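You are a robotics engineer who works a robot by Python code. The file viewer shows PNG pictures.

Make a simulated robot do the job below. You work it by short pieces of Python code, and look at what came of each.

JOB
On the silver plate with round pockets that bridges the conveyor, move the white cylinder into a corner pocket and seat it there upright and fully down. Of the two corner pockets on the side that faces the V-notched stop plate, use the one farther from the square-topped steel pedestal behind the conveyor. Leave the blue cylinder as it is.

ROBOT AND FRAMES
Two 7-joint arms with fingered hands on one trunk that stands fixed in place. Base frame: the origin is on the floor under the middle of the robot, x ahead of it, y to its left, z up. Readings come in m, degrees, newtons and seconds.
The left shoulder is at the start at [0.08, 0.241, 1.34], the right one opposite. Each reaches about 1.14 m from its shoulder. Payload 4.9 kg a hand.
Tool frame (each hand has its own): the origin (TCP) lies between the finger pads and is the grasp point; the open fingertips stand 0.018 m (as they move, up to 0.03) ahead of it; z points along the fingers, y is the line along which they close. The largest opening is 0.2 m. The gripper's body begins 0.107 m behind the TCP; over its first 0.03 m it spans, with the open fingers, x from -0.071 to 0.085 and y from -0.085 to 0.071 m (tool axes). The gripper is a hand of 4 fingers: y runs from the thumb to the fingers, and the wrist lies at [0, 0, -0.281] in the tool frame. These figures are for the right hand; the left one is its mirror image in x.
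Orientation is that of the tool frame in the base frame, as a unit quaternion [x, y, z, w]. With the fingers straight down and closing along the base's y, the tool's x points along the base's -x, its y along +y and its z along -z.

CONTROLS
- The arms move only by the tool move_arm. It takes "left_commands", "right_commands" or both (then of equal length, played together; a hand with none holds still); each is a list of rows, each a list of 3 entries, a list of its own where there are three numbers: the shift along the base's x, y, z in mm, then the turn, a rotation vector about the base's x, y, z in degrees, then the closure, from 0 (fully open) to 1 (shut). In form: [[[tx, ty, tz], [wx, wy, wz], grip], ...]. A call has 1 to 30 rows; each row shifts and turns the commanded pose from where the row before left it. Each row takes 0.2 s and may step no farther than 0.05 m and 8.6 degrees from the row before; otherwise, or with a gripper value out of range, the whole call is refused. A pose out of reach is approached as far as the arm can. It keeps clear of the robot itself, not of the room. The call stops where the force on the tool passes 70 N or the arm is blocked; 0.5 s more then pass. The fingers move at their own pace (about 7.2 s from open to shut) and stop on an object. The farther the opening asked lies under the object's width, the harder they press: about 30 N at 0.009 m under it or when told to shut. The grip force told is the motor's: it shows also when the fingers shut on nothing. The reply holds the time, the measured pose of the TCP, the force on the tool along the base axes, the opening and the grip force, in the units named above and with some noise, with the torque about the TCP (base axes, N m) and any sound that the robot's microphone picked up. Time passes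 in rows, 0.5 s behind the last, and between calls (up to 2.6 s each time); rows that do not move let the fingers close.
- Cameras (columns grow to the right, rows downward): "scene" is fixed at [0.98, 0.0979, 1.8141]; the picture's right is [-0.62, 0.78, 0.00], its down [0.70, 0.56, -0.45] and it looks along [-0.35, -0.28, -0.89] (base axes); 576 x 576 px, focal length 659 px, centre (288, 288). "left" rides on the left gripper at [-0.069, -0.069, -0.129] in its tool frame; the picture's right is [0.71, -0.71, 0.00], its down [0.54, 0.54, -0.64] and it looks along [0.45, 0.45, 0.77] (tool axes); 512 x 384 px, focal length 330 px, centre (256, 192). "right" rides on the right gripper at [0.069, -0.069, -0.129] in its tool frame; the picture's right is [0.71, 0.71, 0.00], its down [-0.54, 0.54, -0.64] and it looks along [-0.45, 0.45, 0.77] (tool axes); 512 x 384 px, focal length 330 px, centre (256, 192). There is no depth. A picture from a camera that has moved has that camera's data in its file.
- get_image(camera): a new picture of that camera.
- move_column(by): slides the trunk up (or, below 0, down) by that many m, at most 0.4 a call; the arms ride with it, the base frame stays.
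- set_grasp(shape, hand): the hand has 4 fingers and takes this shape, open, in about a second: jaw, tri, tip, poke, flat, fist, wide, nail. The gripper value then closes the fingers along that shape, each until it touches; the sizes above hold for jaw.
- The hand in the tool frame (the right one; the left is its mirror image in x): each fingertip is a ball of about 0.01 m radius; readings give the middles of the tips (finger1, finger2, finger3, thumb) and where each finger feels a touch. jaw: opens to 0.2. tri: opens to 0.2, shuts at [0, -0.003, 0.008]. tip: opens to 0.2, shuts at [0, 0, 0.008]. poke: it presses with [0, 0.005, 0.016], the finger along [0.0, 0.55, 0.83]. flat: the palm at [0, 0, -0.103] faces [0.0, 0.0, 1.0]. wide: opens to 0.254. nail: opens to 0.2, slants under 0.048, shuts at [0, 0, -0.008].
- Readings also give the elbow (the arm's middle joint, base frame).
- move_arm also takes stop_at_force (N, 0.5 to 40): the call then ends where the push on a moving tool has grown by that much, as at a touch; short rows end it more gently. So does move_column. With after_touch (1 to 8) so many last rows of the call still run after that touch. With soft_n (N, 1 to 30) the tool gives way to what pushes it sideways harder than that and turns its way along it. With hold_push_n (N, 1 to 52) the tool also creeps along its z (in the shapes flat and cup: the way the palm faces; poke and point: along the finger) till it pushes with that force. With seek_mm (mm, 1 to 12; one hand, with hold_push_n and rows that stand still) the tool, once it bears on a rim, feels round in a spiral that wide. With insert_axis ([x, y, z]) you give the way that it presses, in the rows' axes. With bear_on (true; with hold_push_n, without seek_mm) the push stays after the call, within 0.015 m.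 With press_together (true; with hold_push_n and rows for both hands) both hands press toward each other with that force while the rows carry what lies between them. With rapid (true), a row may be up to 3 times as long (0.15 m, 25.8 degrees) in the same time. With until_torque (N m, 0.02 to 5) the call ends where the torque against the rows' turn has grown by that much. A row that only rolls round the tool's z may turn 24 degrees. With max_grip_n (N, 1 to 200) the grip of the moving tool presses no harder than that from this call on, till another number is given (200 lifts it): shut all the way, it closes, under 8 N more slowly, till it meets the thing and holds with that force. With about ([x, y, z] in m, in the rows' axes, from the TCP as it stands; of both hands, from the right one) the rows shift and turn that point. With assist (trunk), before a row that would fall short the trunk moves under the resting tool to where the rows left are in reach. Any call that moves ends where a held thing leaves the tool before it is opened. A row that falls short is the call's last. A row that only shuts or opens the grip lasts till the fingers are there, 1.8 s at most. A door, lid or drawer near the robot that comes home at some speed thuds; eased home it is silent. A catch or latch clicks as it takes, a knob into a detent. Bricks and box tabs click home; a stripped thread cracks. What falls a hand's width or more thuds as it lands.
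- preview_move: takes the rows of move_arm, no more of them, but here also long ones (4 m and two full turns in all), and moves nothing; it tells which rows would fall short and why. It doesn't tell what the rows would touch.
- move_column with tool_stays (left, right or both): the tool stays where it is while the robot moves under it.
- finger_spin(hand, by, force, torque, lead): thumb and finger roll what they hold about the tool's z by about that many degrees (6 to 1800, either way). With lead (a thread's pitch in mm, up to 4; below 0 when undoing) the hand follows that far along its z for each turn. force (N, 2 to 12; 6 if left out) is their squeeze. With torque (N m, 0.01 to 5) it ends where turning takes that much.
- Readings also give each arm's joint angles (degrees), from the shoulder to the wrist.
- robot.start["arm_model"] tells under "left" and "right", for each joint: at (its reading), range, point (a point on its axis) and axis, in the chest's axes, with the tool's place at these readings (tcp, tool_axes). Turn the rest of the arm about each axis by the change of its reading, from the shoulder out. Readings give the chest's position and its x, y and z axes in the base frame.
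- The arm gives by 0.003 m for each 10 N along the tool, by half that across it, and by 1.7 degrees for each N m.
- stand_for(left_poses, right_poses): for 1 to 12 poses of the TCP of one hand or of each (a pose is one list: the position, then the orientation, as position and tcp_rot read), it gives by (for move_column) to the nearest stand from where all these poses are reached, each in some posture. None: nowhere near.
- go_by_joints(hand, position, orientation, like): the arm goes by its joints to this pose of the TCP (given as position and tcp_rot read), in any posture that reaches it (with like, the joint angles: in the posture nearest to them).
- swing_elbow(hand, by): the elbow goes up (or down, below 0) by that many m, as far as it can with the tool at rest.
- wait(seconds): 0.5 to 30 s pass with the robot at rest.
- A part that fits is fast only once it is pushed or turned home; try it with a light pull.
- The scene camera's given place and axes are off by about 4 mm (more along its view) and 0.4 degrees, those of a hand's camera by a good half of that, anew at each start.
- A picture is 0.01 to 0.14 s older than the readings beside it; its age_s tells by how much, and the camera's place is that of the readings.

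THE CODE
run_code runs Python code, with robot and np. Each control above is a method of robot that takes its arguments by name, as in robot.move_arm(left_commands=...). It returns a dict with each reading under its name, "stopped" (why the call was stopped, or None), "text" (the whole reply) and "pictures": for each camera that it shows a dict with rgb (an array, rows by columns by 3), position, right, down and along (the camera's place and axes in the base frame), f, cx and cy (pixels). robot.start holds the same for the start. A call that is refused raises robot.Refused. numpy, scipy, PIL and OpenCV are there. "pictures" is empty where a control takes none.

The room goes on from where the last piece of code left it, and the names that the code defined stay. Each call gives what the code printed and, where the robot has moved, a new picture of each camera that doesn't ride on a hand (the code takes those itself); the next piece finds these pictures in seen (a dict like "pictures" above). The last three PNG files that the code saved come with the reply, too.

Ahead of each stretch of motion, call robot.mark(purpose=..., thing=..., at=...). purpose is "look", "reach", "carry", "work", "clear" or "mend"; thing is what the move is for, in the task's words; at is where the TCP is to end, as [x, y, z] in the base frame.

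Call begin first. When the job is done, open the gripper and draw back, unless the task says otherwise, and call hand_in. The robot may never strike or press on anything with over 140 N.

Request:
begin()

```text
The code runs in /workdir/runs/start0.
time: 0.0
left_position: [0.6865, 0.1428, 1.2062]
left_tcp_rot: [-0.001, 1.0, 0.001, -0.001]
left_ft_force: [-0.7, -0.7, -0.5]
left_ft_torque: [-0.02, 0.0, 0.03]
left_grip_width: 0.1996
left_grasp_force: 0.0
left_shape: jaw
left_fingertips: [[-0.1101, -0.0001, 0.0082], [-0.0001, 0.1094, 0.0084], [0.1101, 0.0001, 0.0089], [0.0005, -0.1098, 0.0077]]
left_joint angles: [39.4, 110.8, -90.5, 98.1, -69.6, 86.6, -31.9]
left_elbow: [0.4288, 0.473, 1.4994]
right_position: [0.5715, -0.3641, 1.1814]
right_tcp_rot: [0.0, 1.0, 0.0, 0.001]
right_ft_force: [-0.7, -0.9, 0.7]
right_ft_torque: [0.01, -0.01, 0.01]
right_grip_width: 0.2
right_grasp_force: 0.0
right_shape: jaw
right_fingertips: [[0.1092, 0.0007, 0.0077], [-0.0003, 0.1093, 0.008], [-0.109, 0.0003, 0.0076], [0.0001, -0.1105, 0.0084]]
right_joint angles: [68.1, 88.5, -71.8, 117.7, 97.1, -106.7, -39.6]
right_elbow: [0.2815, -0.6401, 1.341]
trunk travel left (down, up): [-0.358, 0.482]
chest position: [0.0066, -0.0022, 1.3401]
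chest axes: [[1.0, 0.0, -0.0046], [0.0, 1.0, 0.001], [0.0046, -0.001, 1.0]]
at 0 s; pictures: scene
```

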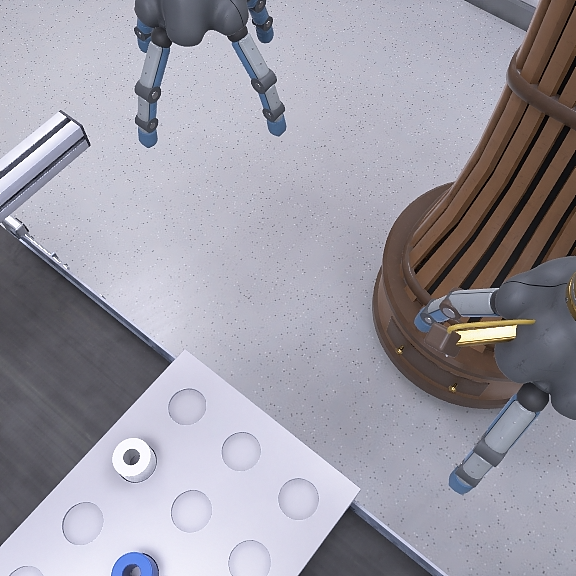

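```python
from PIL import Image
print(robot.start.keys())
def snap(cam,name=None,scale=2):
    r=robot.get_image(camera=cam)
    p=r['pictures'][cam]
    im=Image.fromarray(p['rgb']); im=im.resize((im.width*scale,im.height*scale),Image.LANCZOS); im.save((name or cam)+'.png')
    return p
P0={c:snap(c) for c in ['scene','left','right']}
for c,p in P0.items(): print(c,{k:v for k,v in p.items() if k!='rgb'})
print(robot.start['arm_model'])
```

```text
dict_keys(['stopped', 'text', 'time', 'left_position', 'left_tcp_rot', 'left_ft_force', 'left_ft_torque', 'left_grip_width', 'left_grasp_force', 'left_shape', 'left_fingertips', 'left_joint angles', 'left_elbow', 'right_position', 'right_tcp_rot', 'right_ft_force', 'right_ft_torque', 'right_grip_width', 'right_grasp_force', 'right_shape', 'right_fingertips', 'right_joint angles', 'right_elbow', 'trunk travel left (down, up)', 'chest position', 'chest axes', 'pictures', 'arm_model'])
scene {'position': array([0.98  , 0.0979, 1.8141]), 'right': array([-0.6226,  0.7825,  0.    ]), 'down': array([ 0.6995,  0.5566, -0.4483]), 'along': array([-0.3508, -0.2791, -0.8939]), 'f': 659.4, 'cx': 288.0, 'cy': 288.0, 'age_s': 0.126}
left {'position': array([0.758 , 0.0734, 1.3354]), 'right': array([-0.7069, -0.7073, -0.0008]), 'down': array([-0.5416,  0.5405,  0.6438]), 'along': array([-0.4549,  0.4555, -0.7653]), 'f': 330.4, 'cx': 256.0, 'cy': 192.0, 'age_s': 0.137}
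right {'position': array([ 0.5039, -0.4355,  1.3106]), 'right': array([-7.064e-01,  7.078e-01,  7.000e-04]), 'down': array([0.5426, 0.5408, 0.6427]), 'along': array([ 0.4545,  0.4544, -0.7661]), 'f': 330.4, 'cx': 256.0, 'cy': 192.0, 'age_s': 0.112}
{'left': {'at': [39.37, 110.79, -90.45, 98.14, -69.65, 86.6, -31.91], 'range': [[-107.0, 107.0], [-66.0, 124.0], [-147.0, 147.0], [2.0, 147.0], [-164.0, 164.0], [-115.0, 115.0], [-172.0, 172.0]], 'point': [[0.0734, 0.2423, 0.1106], [0.0739, 0.2422, 0.0003], [0.1706, 0.3219, 0.0482], [0.4227, 0.4757, 0.16], [0.5257, 0.3835, 0.1675], [0.6739, 0.1456, 0.1522], [0.6745, 0.1456, 0.0822]], 'axis': [[-0.0046, 0.001, 1.0], [0.6344, -0.773, 0.0036], [-0.7211, -0.5934, -0.3576], [0.2736, 0.2303, -0.9339], [-0.528, 0.8475, 0.0544], [0.849, 0.5284, 0.0066], [-0.0083, 0.0007, 1.0]], 'slides': [False, False, False, False, False, False, False], 'tcp': [0.6763, 0.1454, -0.1285], 'tool_axes': [[-1.0, 0.0002, -0.0083], [0.0003, 1.0, -0.0007], [0.0083, -0.0007, -1.0]]}, 'right': {'at': [68.09, 88.49, -71.79, 117.73, 97.12, -106.67, -39.57], 'range': [[-107.0, 107.0], [-66.0, 124.0], [-147.0, 147.0], [2.0, 147.0], [-164.0, 164.0], [-115.0, 115.0], [-172.0, 172.0]], 'point': [[0.0734, -0.2395, 0.111], [0.0739, -0.2396, 0.0007], [0.1239, -0.3641, -0.0025], [0.2773, -0.64, 0.0032], [0.3883, -0.5698, 0.0468], [0.559, -0.3624, 0.1284], [0.5595, -0.3625, 0.0584]], 'axis': [[0.0046, -0.001, -1.0], [-0.9278, -0.3732, -0.0039], [0.3731, -0.9275, -0.0238], [-0.2849, -0.1389, 0.9484], [0.608, 0.7388, 0.2908], [0.7707, -0.6372, 0.0074], [0.0084, -0.0015, -1.0]], 'slides': [False, False, False, False, False, False, False], 'tcp': [0.5613, -0.3628, -0.1523], 'tool_axes': [[-1.0, 0.0003, -0.0084], [0.0003, 1.0, -0.0015], [0.0084, -0.0015, -1.0]]}}
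at 0 s; pictures: scene.png, left.png, right.png
```

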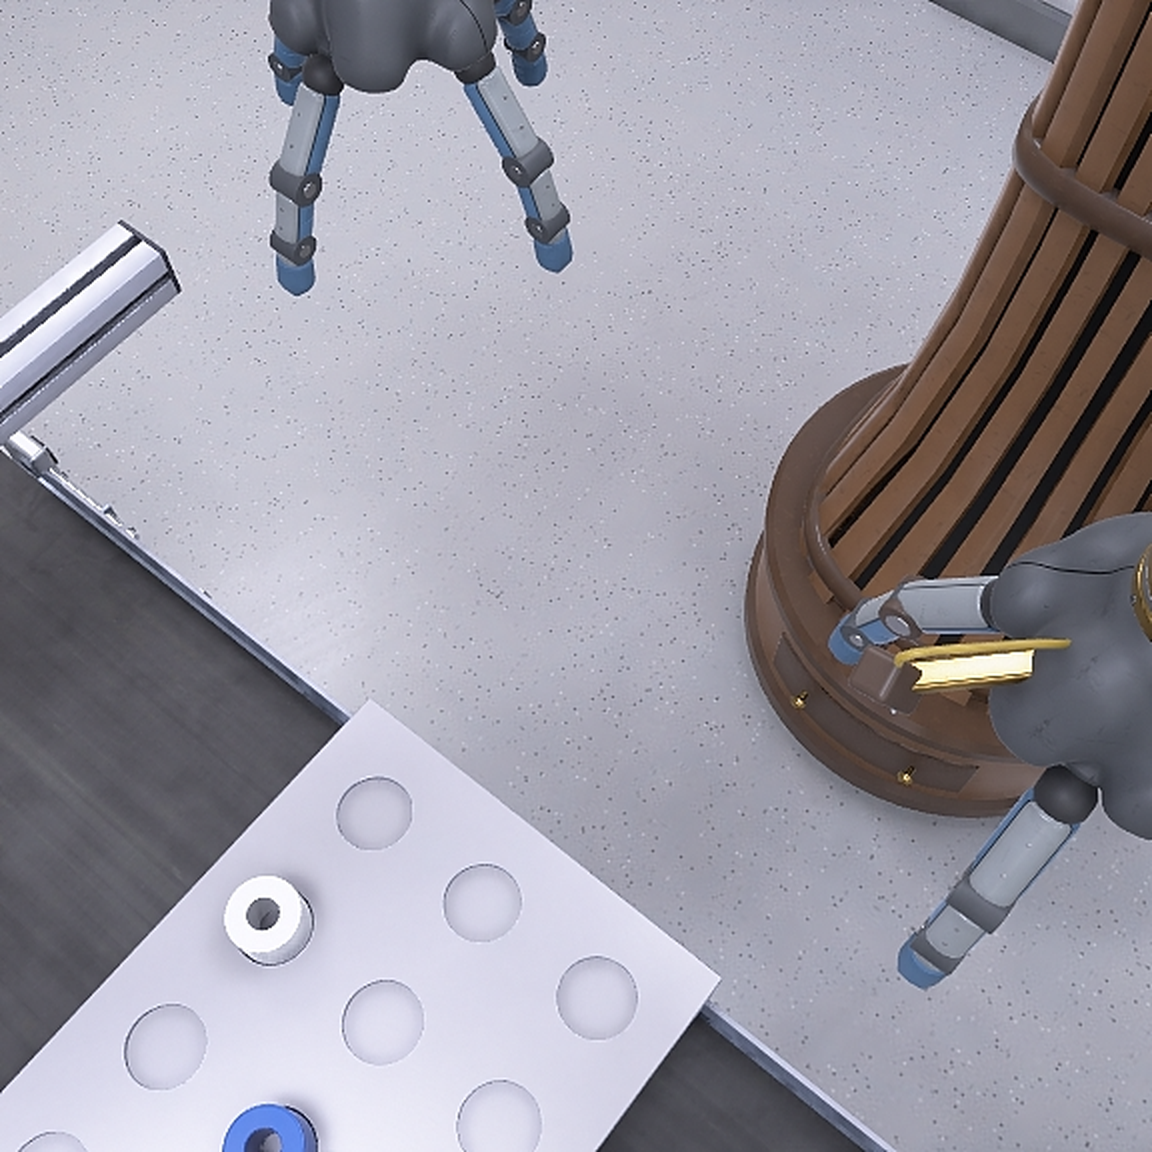

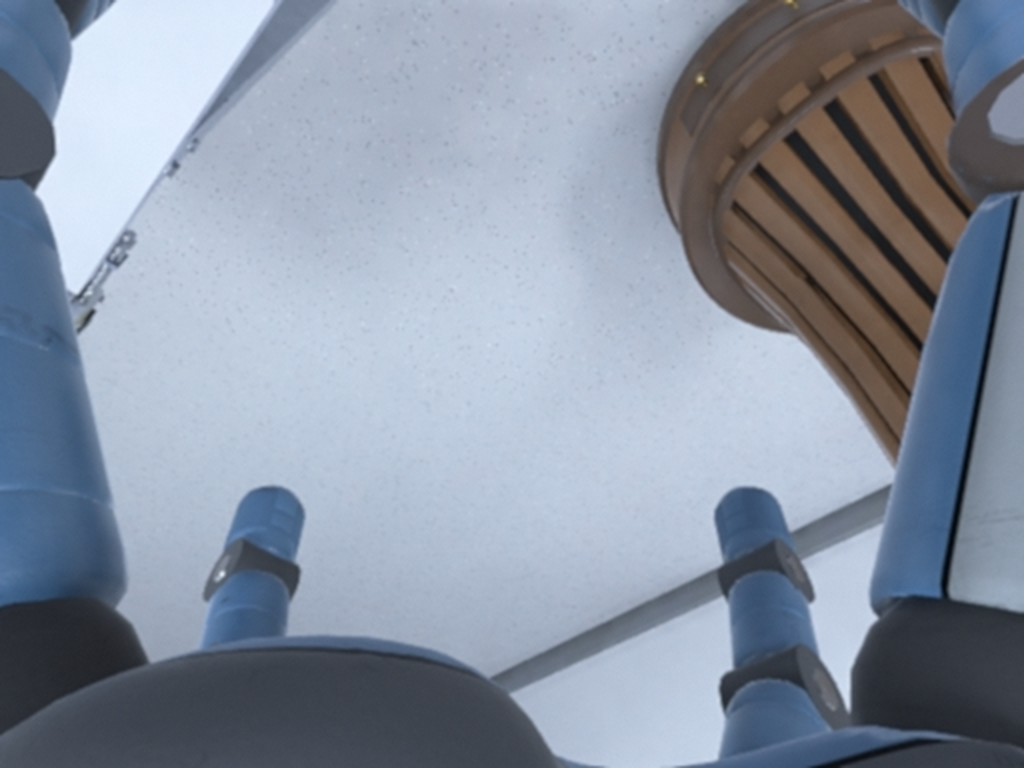

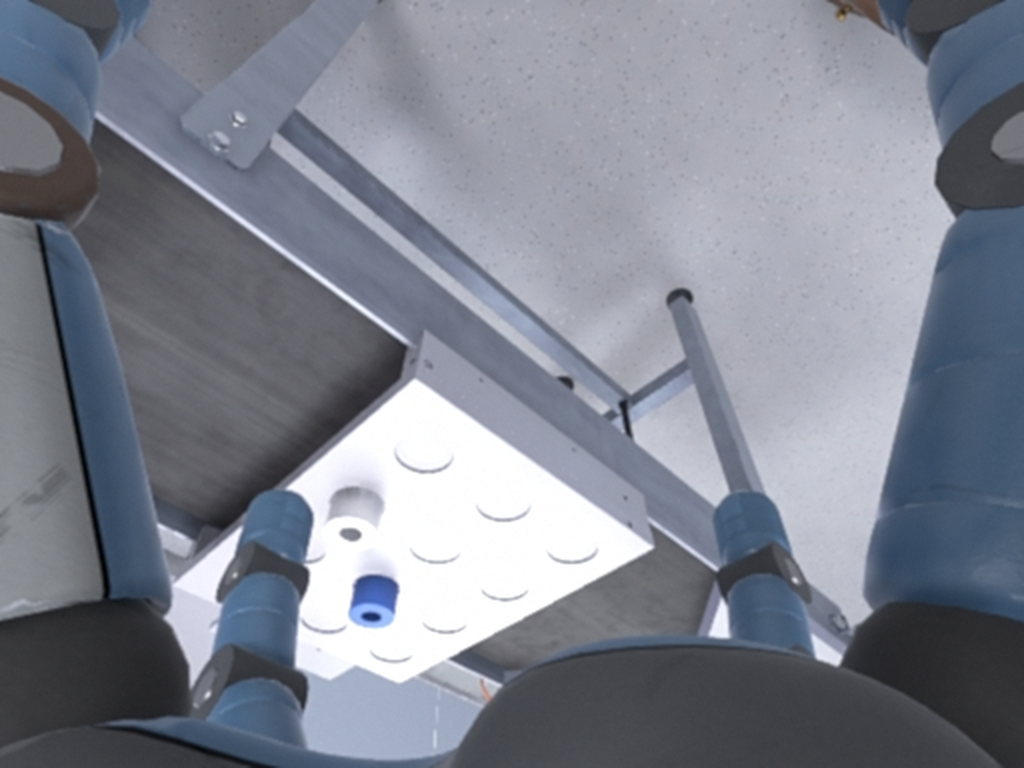

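```python
def ray(p,u,v):
    d=np.array(p['along'])+np.array(p['right'])*(u-p['cx'])/p['f']+np.array(p['down'])*(v-p['cy'])/p['f']
    return np.array(p['position']),d/np.linalg.norm(d)
def tri(*obs):
    A=np.zeros((3,3));b=np.zeros(3);rs=[ray(*o) for o in obs]
    for o,d in rs:
        M=np.eye(3)-np.outer(d,d);A+=M;b+=M@o
    x=np.linalg.solve(A,b)
    return x,[np.linalg.norm(np.cross(x-o,d)) for o,d in rs]
def onz(p,u,v,z):
    o,d=ray(p,u,v);return o+d*(z-o[2])/d[2]
def proj(p,X):
    X=np.array(X)-p['position'];z=X@p['along']
    return np.stack([p['cx']+p['f']*(X@p['right'])/z,p['cy']+p['f']*(X@p['down'])/z],-1)
np.set_printoptions(precision=4,suppress=True)
S,R=P0['scene'],P0['right']
for n,a,b in [('c1',(370,700),(417,380)),('c2',(720,977),(653,546)),('p1',(374,813),(424,452)),('p2',(482,902),(503,502)),('p3',(597,997),(572,546)),('p22',(383,1021),(436,546)),('white',(263,914),(350,534)),('blue',(266,1146),(371,616))]:
    print(n,tri((S,a[0]/2,a[1]/2),(R,b[0]/2,b[1]/2)))
Image.fromarray(R['rgb'][::-1,::-1]).crop((100,0,512,260)).resize((1648,1040),Image.LANCZOS).save('r.png')
Image.fromarray(S['rgb']).crop((0,80,200,320)).resize((1000,1200),Image.LANCZOS).save('s.png')
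```

```text
c1 (array([ 0.798 , -0.2461,  0.8976]), [np.float64(0.0029854165457715706), np.float64(0.0029854165457719405)])
c2 (array([0.7998, 0.0734, 0.894 ]), [np.float64(0.004642331648061096), np.float64(0.004642331648061195)])
p1 (array([ 0.8599, -0.1866,  0.8952]), [np.float64(0.003380965442371538), np.float64(0.0033809654423714594)])
p2 (array([ 0.8605, -0.0858,  0.8931]), [np.float64(0.00404785567201148), np.float64(0.004047855672011637)])
p3 (array([0.8611, 0.0159, 0.8917]), [np.float64(0.0043710560010366), np.float64(0.004371056001036601)])
p22 (array([ 0.9612, -0.086 ,  0.8922]), [np.float64(0.0030870330711532416), np.float64(0.0030870330711530555)])
white (array([ 0.9609, -0.1866,  0.9308]), [np.float64(0.002924113221713467), np.float64(0.002924113221713191)])
blue (array([ 1.0618, -0.0858,  0.9294]), [np.float64(0.0034189718584725177), np.float64(0.0034189718584724392)])
at 0 s; pictures: r.png, s.png
```

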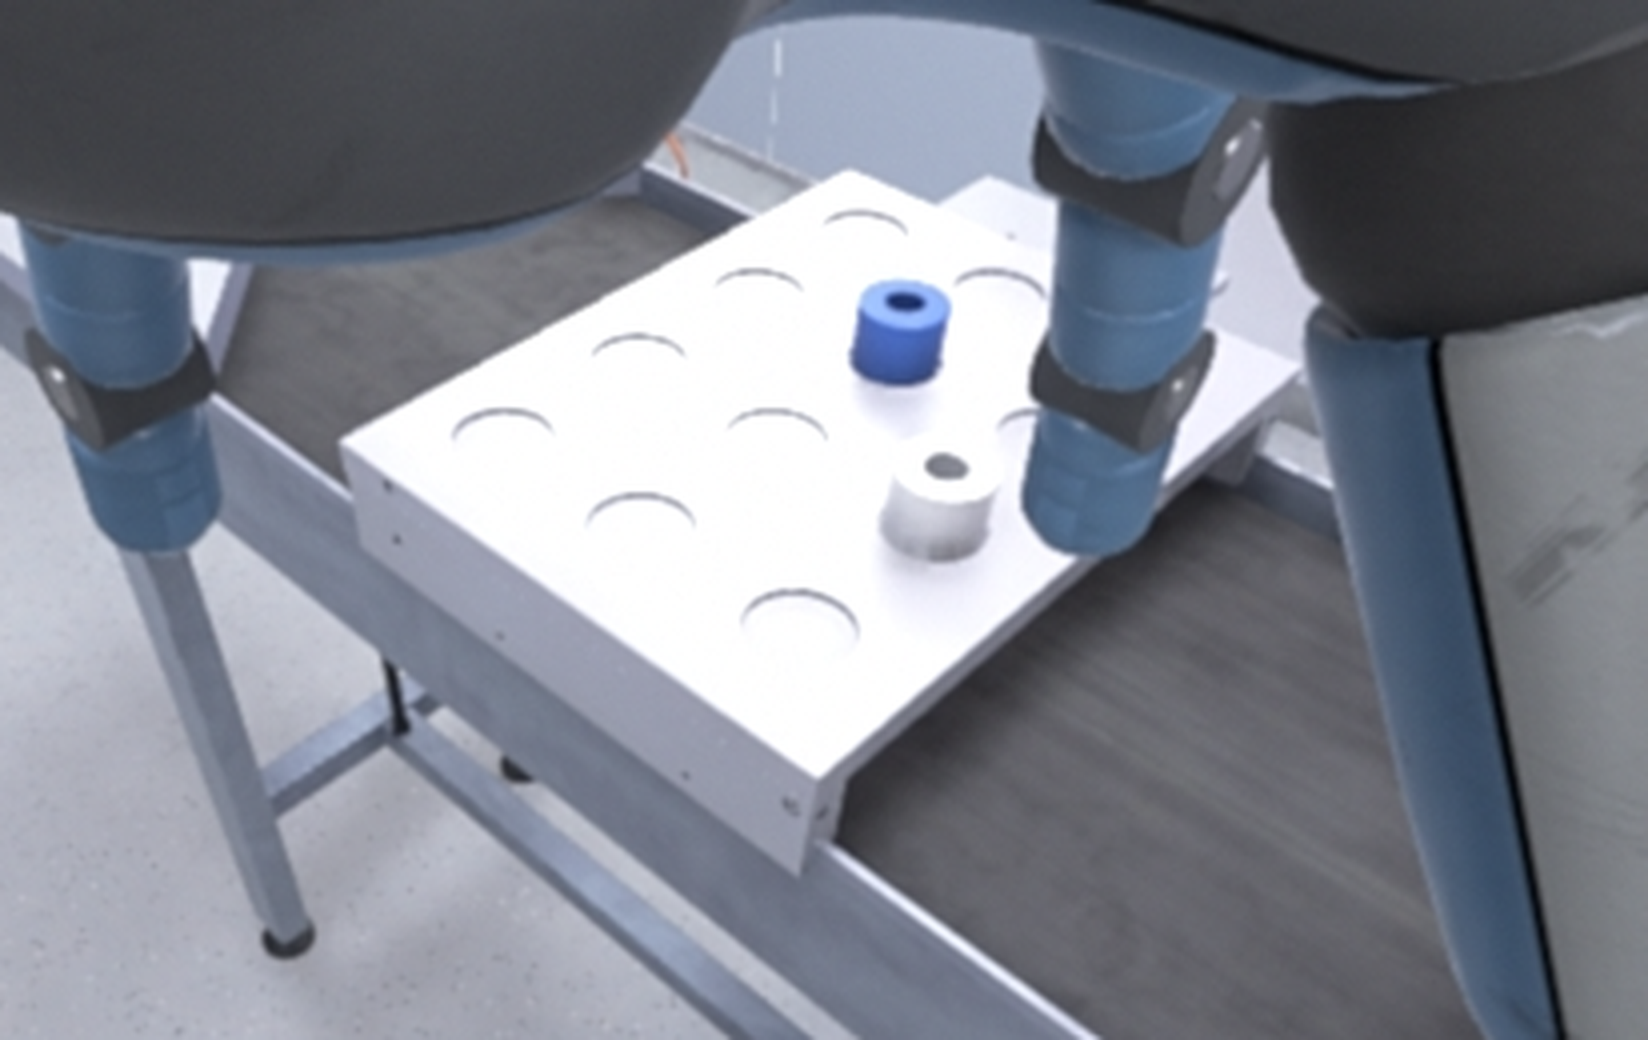

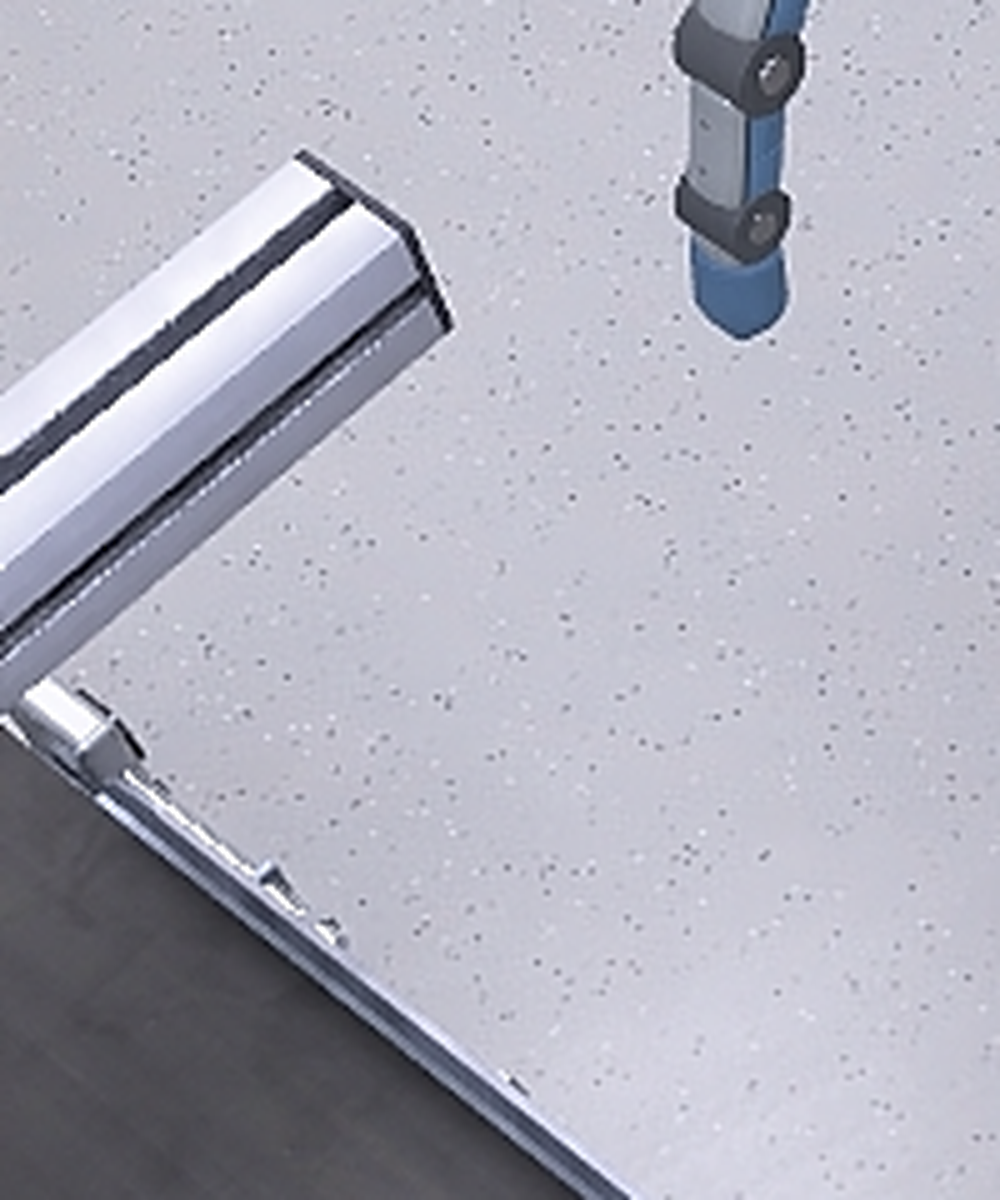

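```python
import cv2
def topview(p,z,xr=(0.5,1.8),yr=(-0.9,0.9),res=0.0015):
    xs=np.arange(xr[1],xr[0],-res);ys=np.arange(yr[1],yr[0],-res)
    X,Y=np.meshgrid(xs,ys,indexing='ij');W=np.stack([X,Y,np.full_like(X,z)],-1)
    uv=proj(p,W)-0.5;front=((W-p['position'])@p['along'])>0.01
    uv[~front]=-10
    im=cv2.remap(p['rgb'],uv[...,0].astype('f4'),uv[...,1].astype('f4'),cv2.INTER_CUBIC)
    for x in np.arange(np.ceil(xr[0]*10)/10,xr[1],0.1):
        cv2.putText(im,'%.1f'%x,(0,int((xr[1]-x)/res)),0,0.45,(255,0,0),1)
    for y in np.arange(np.ceil(yr[0]*10)/10,yr[1],0.1):
        cv2.putText(im,'|%.1f'%y,(int((yr[1]-y)/res),14),0,0.4,(255,0,0),1)
    return im
for c in P0: Image.fromarray(topview(P0[c],0.894)).save('t_'+c+'.png')
```

```text
at 0 s; pictures: t_scene.png, t_left.png, t_right.png
```

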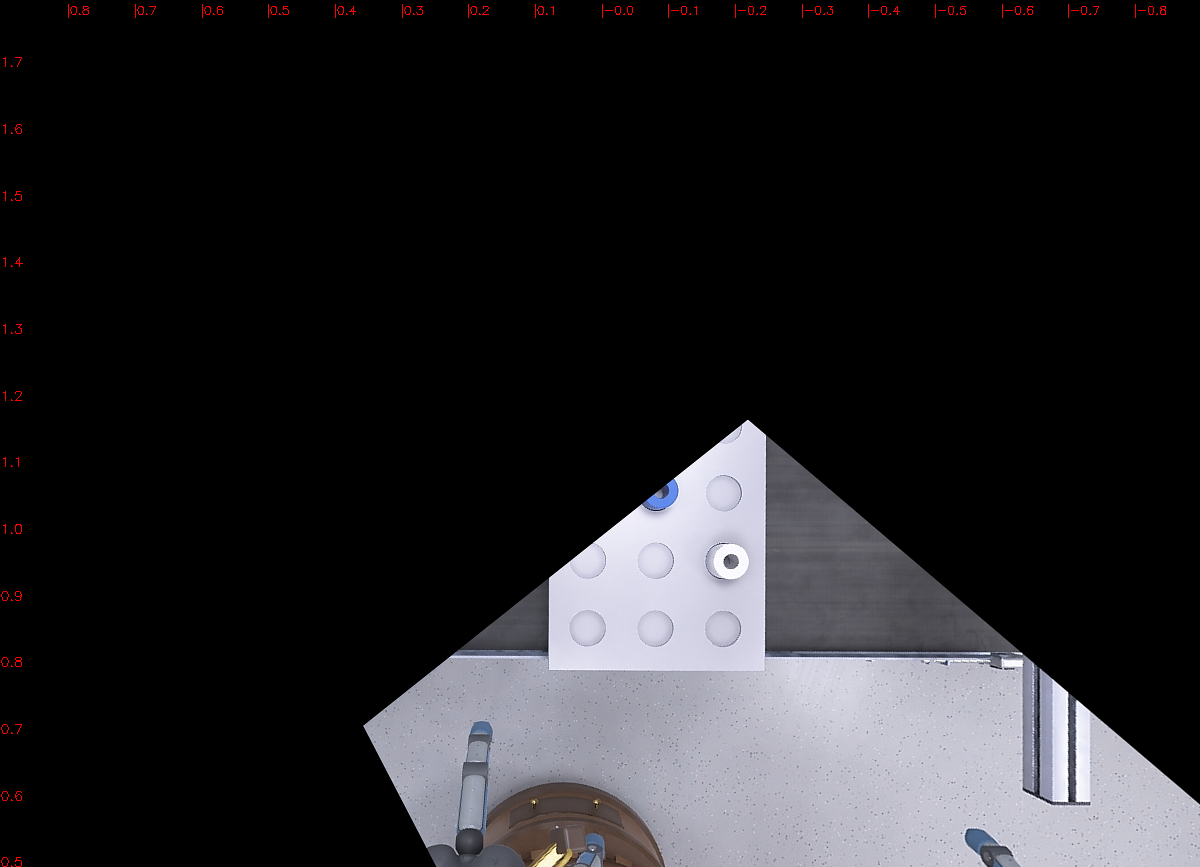

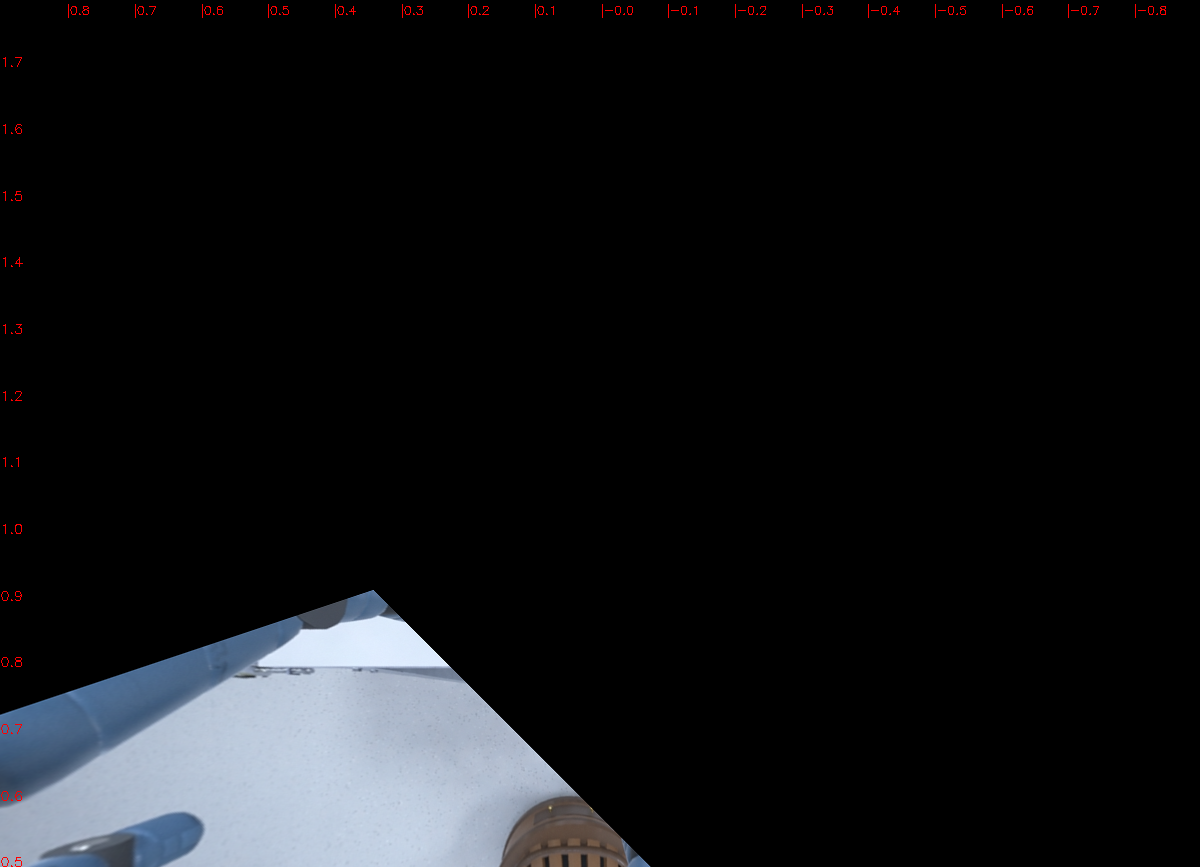

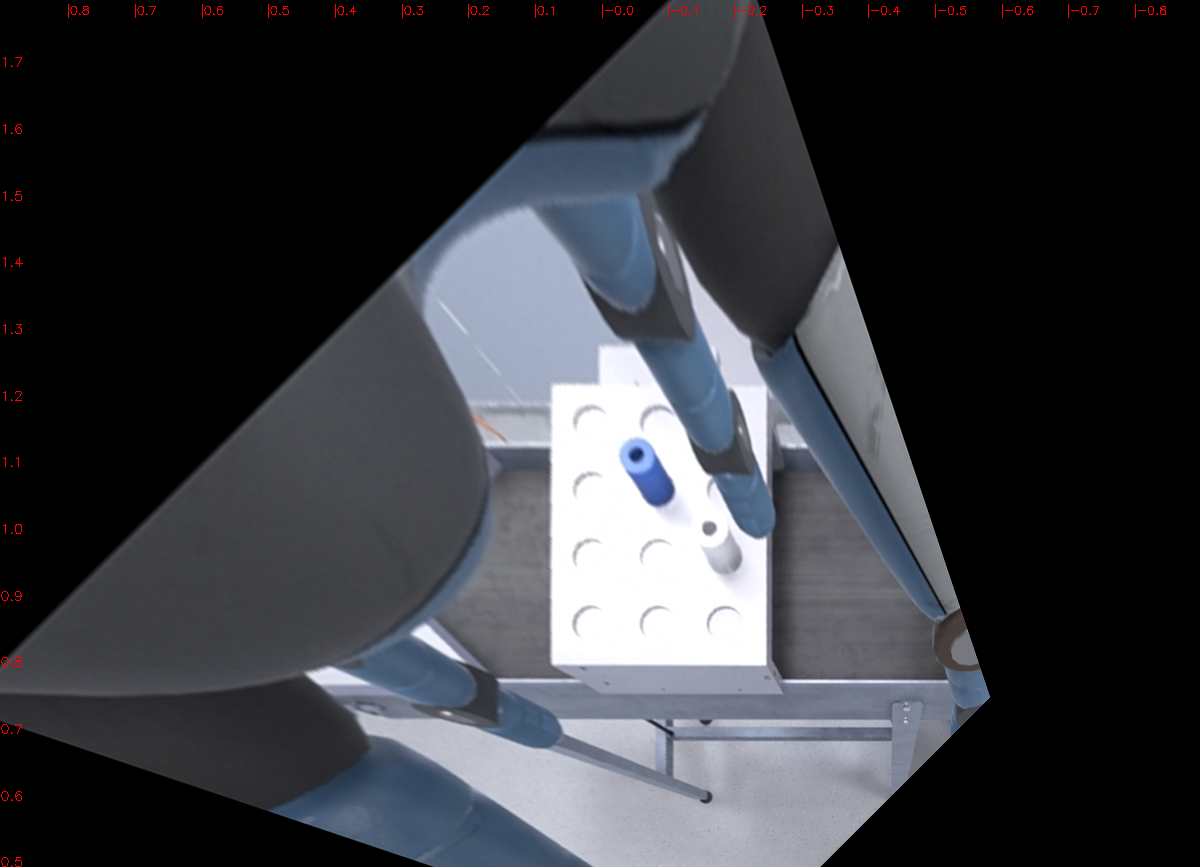

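```python
from scipy.spatial.transform import Rotation as Rot, Slerp
R0=Rot.from_quat([0,1,0,0])
def ori(tilt,yaw): return Rot.from_euler('y',-tilt,degrees=True)*Rot.from_euler('z',yaw,degrees=True)*R0
def row(p0,r0,p1,r1,g): return [list(map(float,(np.array(p1)-np.array(p0))*1000)),list(map(float,(r1*r0.inv()).as_rotvec(degrees=True))),float(g)]
ps=np.array(robot.start['right_position']);rs=Rot.from_quat(robot.start['right_tcp_rot'])
for tilt in [0,6,8,10,12,15]:
    r=ori(tilt,45)
    W=[(ps,rs),([0.945,-0.186,1.0],r),([0.961,-0.186,0.922],r),([0.961,-0.186,0.95],r),([0.86,0.015,0.95],r),([0.86,0.015,0.922],r),([0.85,0.015,1.0],r)]
    rows=[row(*W[i],*W[i+1],0.5) for i in range(len(W)-1)]
    print(tilt,r.apply([0,0,1]),robot.preview_move(right_commands=rows)['text'])
```

```text
0 [ 0.  0. -1.] right hand would fall short: row 1, 2, 3, 4 (row 1: the arm is stretched; short by 0.004 m and 0.0 degrees; another posture of the arm reaches the last pose; with assist the robot looks for a place from which the rows are in reach)
right fingertips at the last pose, as now bent (base frame): [[0.772, -0.062, 0.994], [0.772, 0.092, 0.994], [0.926, 0.092, 0.993], [0.927, -0.063, 0.994]]
6 [ 0.1045  0.     -0.9945] every row is in reach
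right fingertips at the last pose, as now bent (base frame): [[0.773, -0.062, 0.986], [0.774, 0.092, 0.986], [0.927, 0.092, 1.002], [0.927, -0.063, 1.002]]
8 [ 0.1392  0.     -0.9903] every row is in reach
right fingertips at the last pose, as now bent (base frame): [[0.774, -0.062, 0.983], [0.774, 0.092, 0.983], [0.927, 0.092, 1.004], [0.927, -0.063, 1.005]]
10 [ 0.1736 -0.     -0.9848] every row is in reach
right fingertips at the last pose, as now bent (base frame): [[0.775, -0.062, 0.981], [0.775, 0.092, 0.98], [0.927, 0.092, 1.007], [0.927, -0.063, 1.007]]
12 [ 0.2079  0.     -0.9781] every row is in reach
right fingertips at the last pose, as now bent (base frame): [[0.776, -0.062, 0.978], [0.776, 0.092, 0.978], [0.926, 0.092, 1.01], [0.927, -0.063, 1.01]]
15 [ 0.2588  0.     -0.9659] every row is in reach
right fingertips at the last pose, as now bent (base frame): [[0.777, -0.062, 0.974], [0.777, 0.092, 0.974], [0.926, 0.092, 1.014], [0.926, -0.063, 1.014]]
at 0 s; pictures: scene
```

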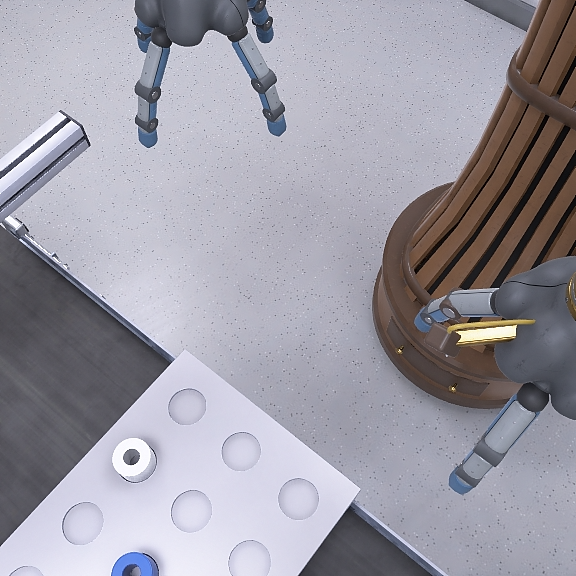

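```python
pts={'top_far':(300/5,80+150/5),'top_near':(412/5,80+225/5),'bot_near':(455/5,80+325/5)}
for z in [0.894,1.05,1.15,1.25,1.32,1.45]:
    a,b=onz(S,*pts['top_far'],z),onz(S,*pts['top_near'],z);w=np.linalg.norm(a-b)
    print(z,a,b,round(w,4),onz(S,*pts['bot_near'],z-w))
# average several frames for less grain
def avg(cam,n=6):
    L=[robot.get_image(camera=cam)['pictures'][cam] for i in range(n)]
    p=dict(L[0]);p['f32']=np.mean([l['rgb'].astype('f4') for l in L],0);p['rgb']=p['f32'].round().astype('u1')
    for k in ['position','right','down','along']: p[k]=np.mean([l[k] for l in L],0)
    return p
S=avg('scene');R=avg('right')
Image.fromarray(R['rgb'][::-1,::-1]).resize((1536,1152),Image.LANCZOS).save('r.png')
Image.fromarray(S['rgb']).crop((40,360,340,576)).resize((1500,1080),Image.LANCZOS).save('s.png')
```

```text
0.894 [ 0.5939 -0.7353  0.894 ] [ 0.5927 -0.6784  0.894 ] 0.057 [ 0.5918 -0.6791  0.837 ]
1.05 [ 0.6593 -0.5941  1.05  ] [ 0.6584 -0.5468  1.05  ] 0.0473 [ 0.6577 -0.5474  1.0027]
1.15 [ 0.7013 -0.5035  1.15  ] [ 0.7005 -0.4624  1.15  ] 0.0411 [ 0.6998 -0.4629  1.1089]
1.25 [ 0.7433 -0.4129  1.25  ] [ 0.7426 -0.378   1.25  ] 0.0349 [ 0.742  -0.3785  1.2151]
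1.32 [ 0.7726 -0.3496  1.32  ] [ 0.772 -0.319  1.32 ] 0.0306 [ 0.7716 -0.3194  1.2894]
1.45 [ 0.8272 -0.2318  1.45  ] [ 0.8268 -0.2093  1.45  ] 0.0225 [ 0.8264 -0.2096  1.4275]
at 0 s; pictures: r.png, s.png
```

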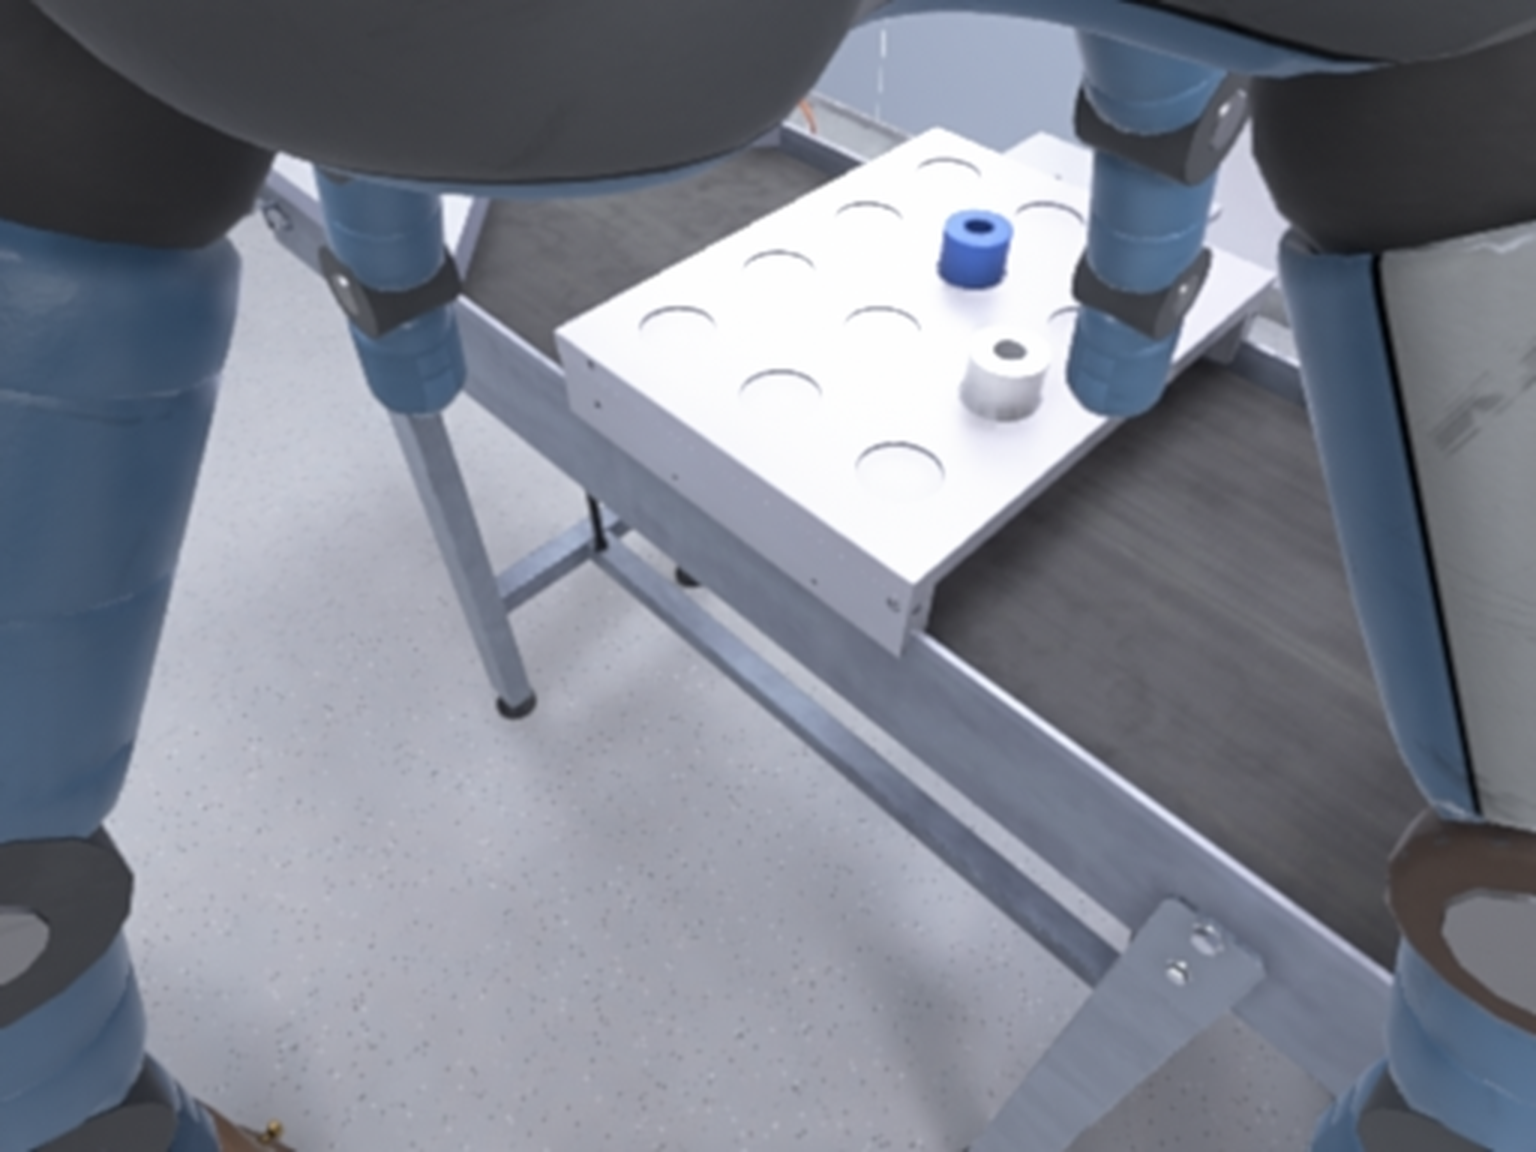

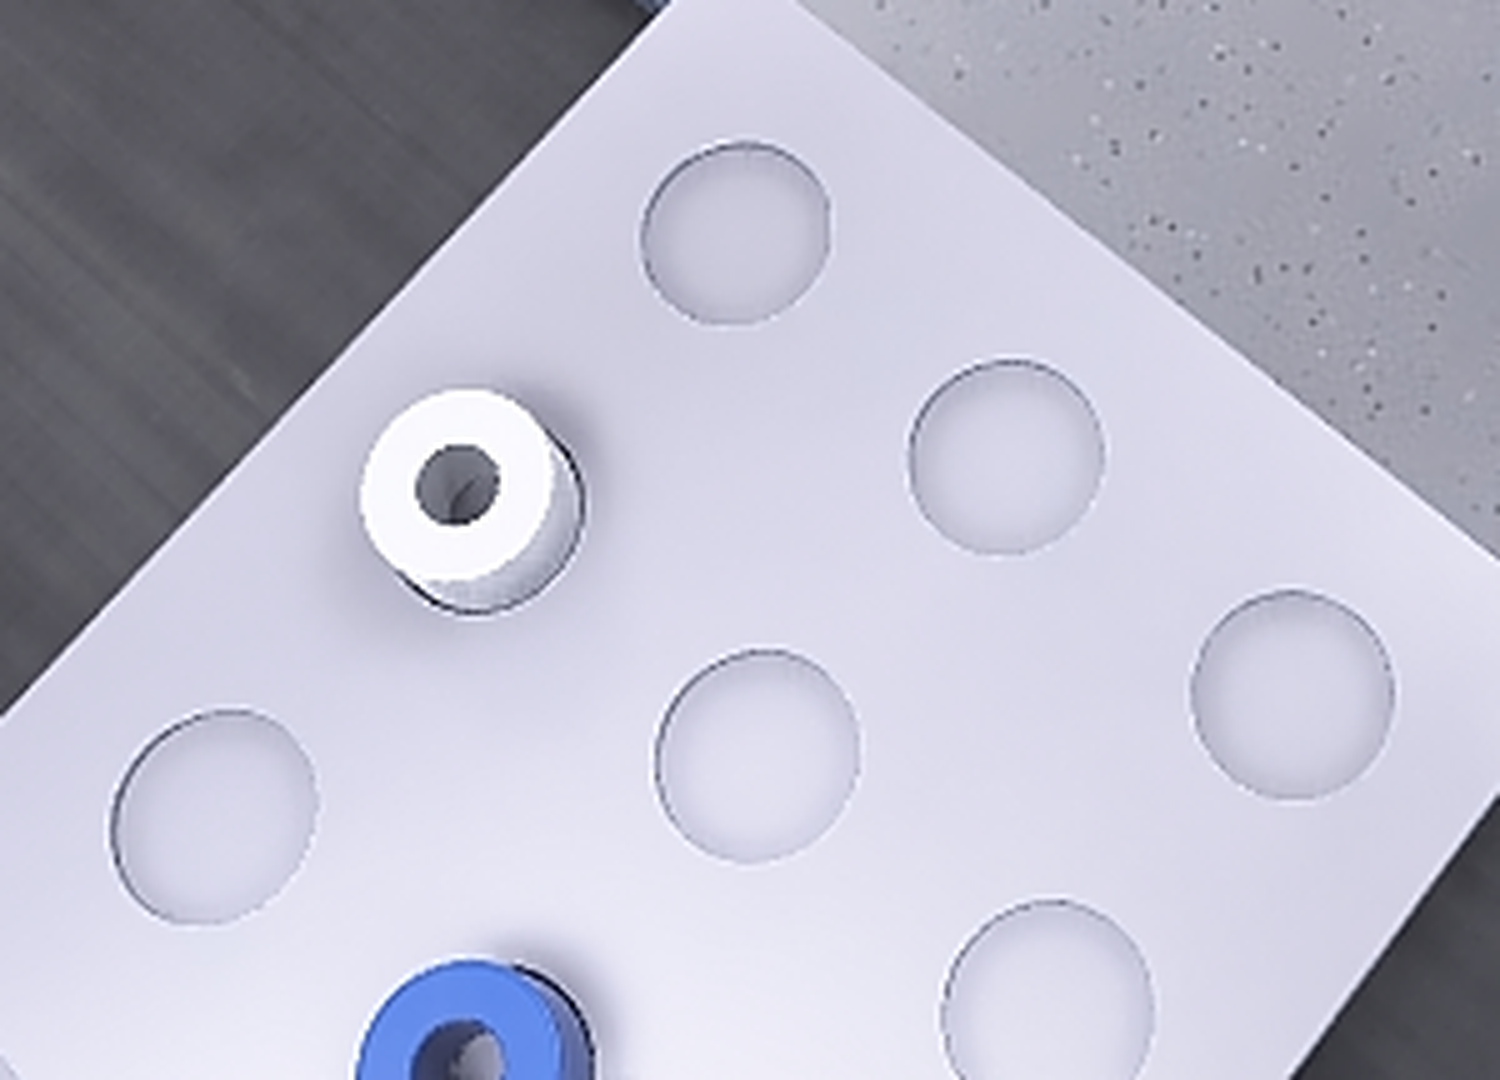

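```python
cmd={'p':ps.copy(),'r':rs,'g':0.0}
def mk(p1,r1=None,g1=None,n=10,via=None,ease=True,gnow=False):
    p0,r0,g0=cmd['p'],cmd['r'],cmd['g'];p1=np.array(p1,float)
    r1=r0 if r1 is None else r1;g1=g0 if g1 is None else g1
    t=np.linspace(0,1,n+1);s=(3*t**2-2*t**3) if ease else t
    C=[p0]+[np.array(v,float) for v in (via or [])]+[p1]
    from math import comb
    k=len(C)-1
    Pp=[sum(comb(k,j)*(1-u)**(k-j)*u**j*C[j] for j in range(k+1)) for u in s]
    sl=Slerp([0,1],Rot.concatenate([r0,r1]));Rr=[sl(np.clip(u,0,1)) for u in s]
    rows=[row(Pp[i],Rr[i],Pp[i+1],Rr[i+1],g1 if gnow else g0+(g1-g0)*t[i+1]) for i in range(n)]
    return rows,dict(p=p1,r=r1,g=g1)
def show(r):
    print('stopped',r['stopped'],'t',r['time'])
    print('\n'.join(l for l in r['text'].split('\n') if not l.startswith('left')))
def go(*a,kw={},**k):
    rows,new=mk(*a,**k);r=robot.move_arm(right_commands=rows,**kw);cmd.update(new);show(r);return r
def saveR(p,name='r.png',s=3): Image.fromarray(p['rgb'][::-1,::-1]).resize((512*s,384*s),Image.LANCZOS).save(name)
robot.mark(purpose='reach',thing='white cylinder',at=[0.961,-0.186,0.922])
rA=go([0.70,-0.225,1.11],ori(7,28),0.05,n=9,via=[[0.62,-0.275,1.15]])
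RA=avg('right');SA=avg('scene');saveR(RA);Image.fromarray(topview(RA,0.87)).save('t.png')
```

```text
stopped None t 2.9
time: 2.9
right_position: [0.7007, -0.225, 1.1112]
right_tcp_rot: [-0.243, 0.968, -0.015, 0.058]
right_ft_force: [0.7, 0.2, -0.1]
right_ft_torque: [0.02, 0.01, 0.0]
right_grip_width: 0.1883
right_grasp_force: 0.1
right_shape: jaw
right_fingertips: [[0.1043, 0.0006, 0.0083], [0.0003, 0.1036, 0.0078], [-0.104, 0.0009, 0.0087], [0.0004, -0.1042, 0.0078]]
right_joint angles: [48.9, 92.6, -85.3, 106.5, 87.7, -90.0, -60.6]
right_elbow: [0.4047, -0.5512, 1.362]
right joints allow a turn about the tool's z of: [230.0, -110.0]
trunk travel left (down, up): [-0.358, 0.482]
chest position: [0.0074, -0.0009, 1.3399]
chest axes: [[1.0, 0.0, -0.0051], [0.0, 1.0, 0.0004], [0.0051, -0.0004, 1.0]]
at 3 s; pictures: scene, r.png, t.png
```

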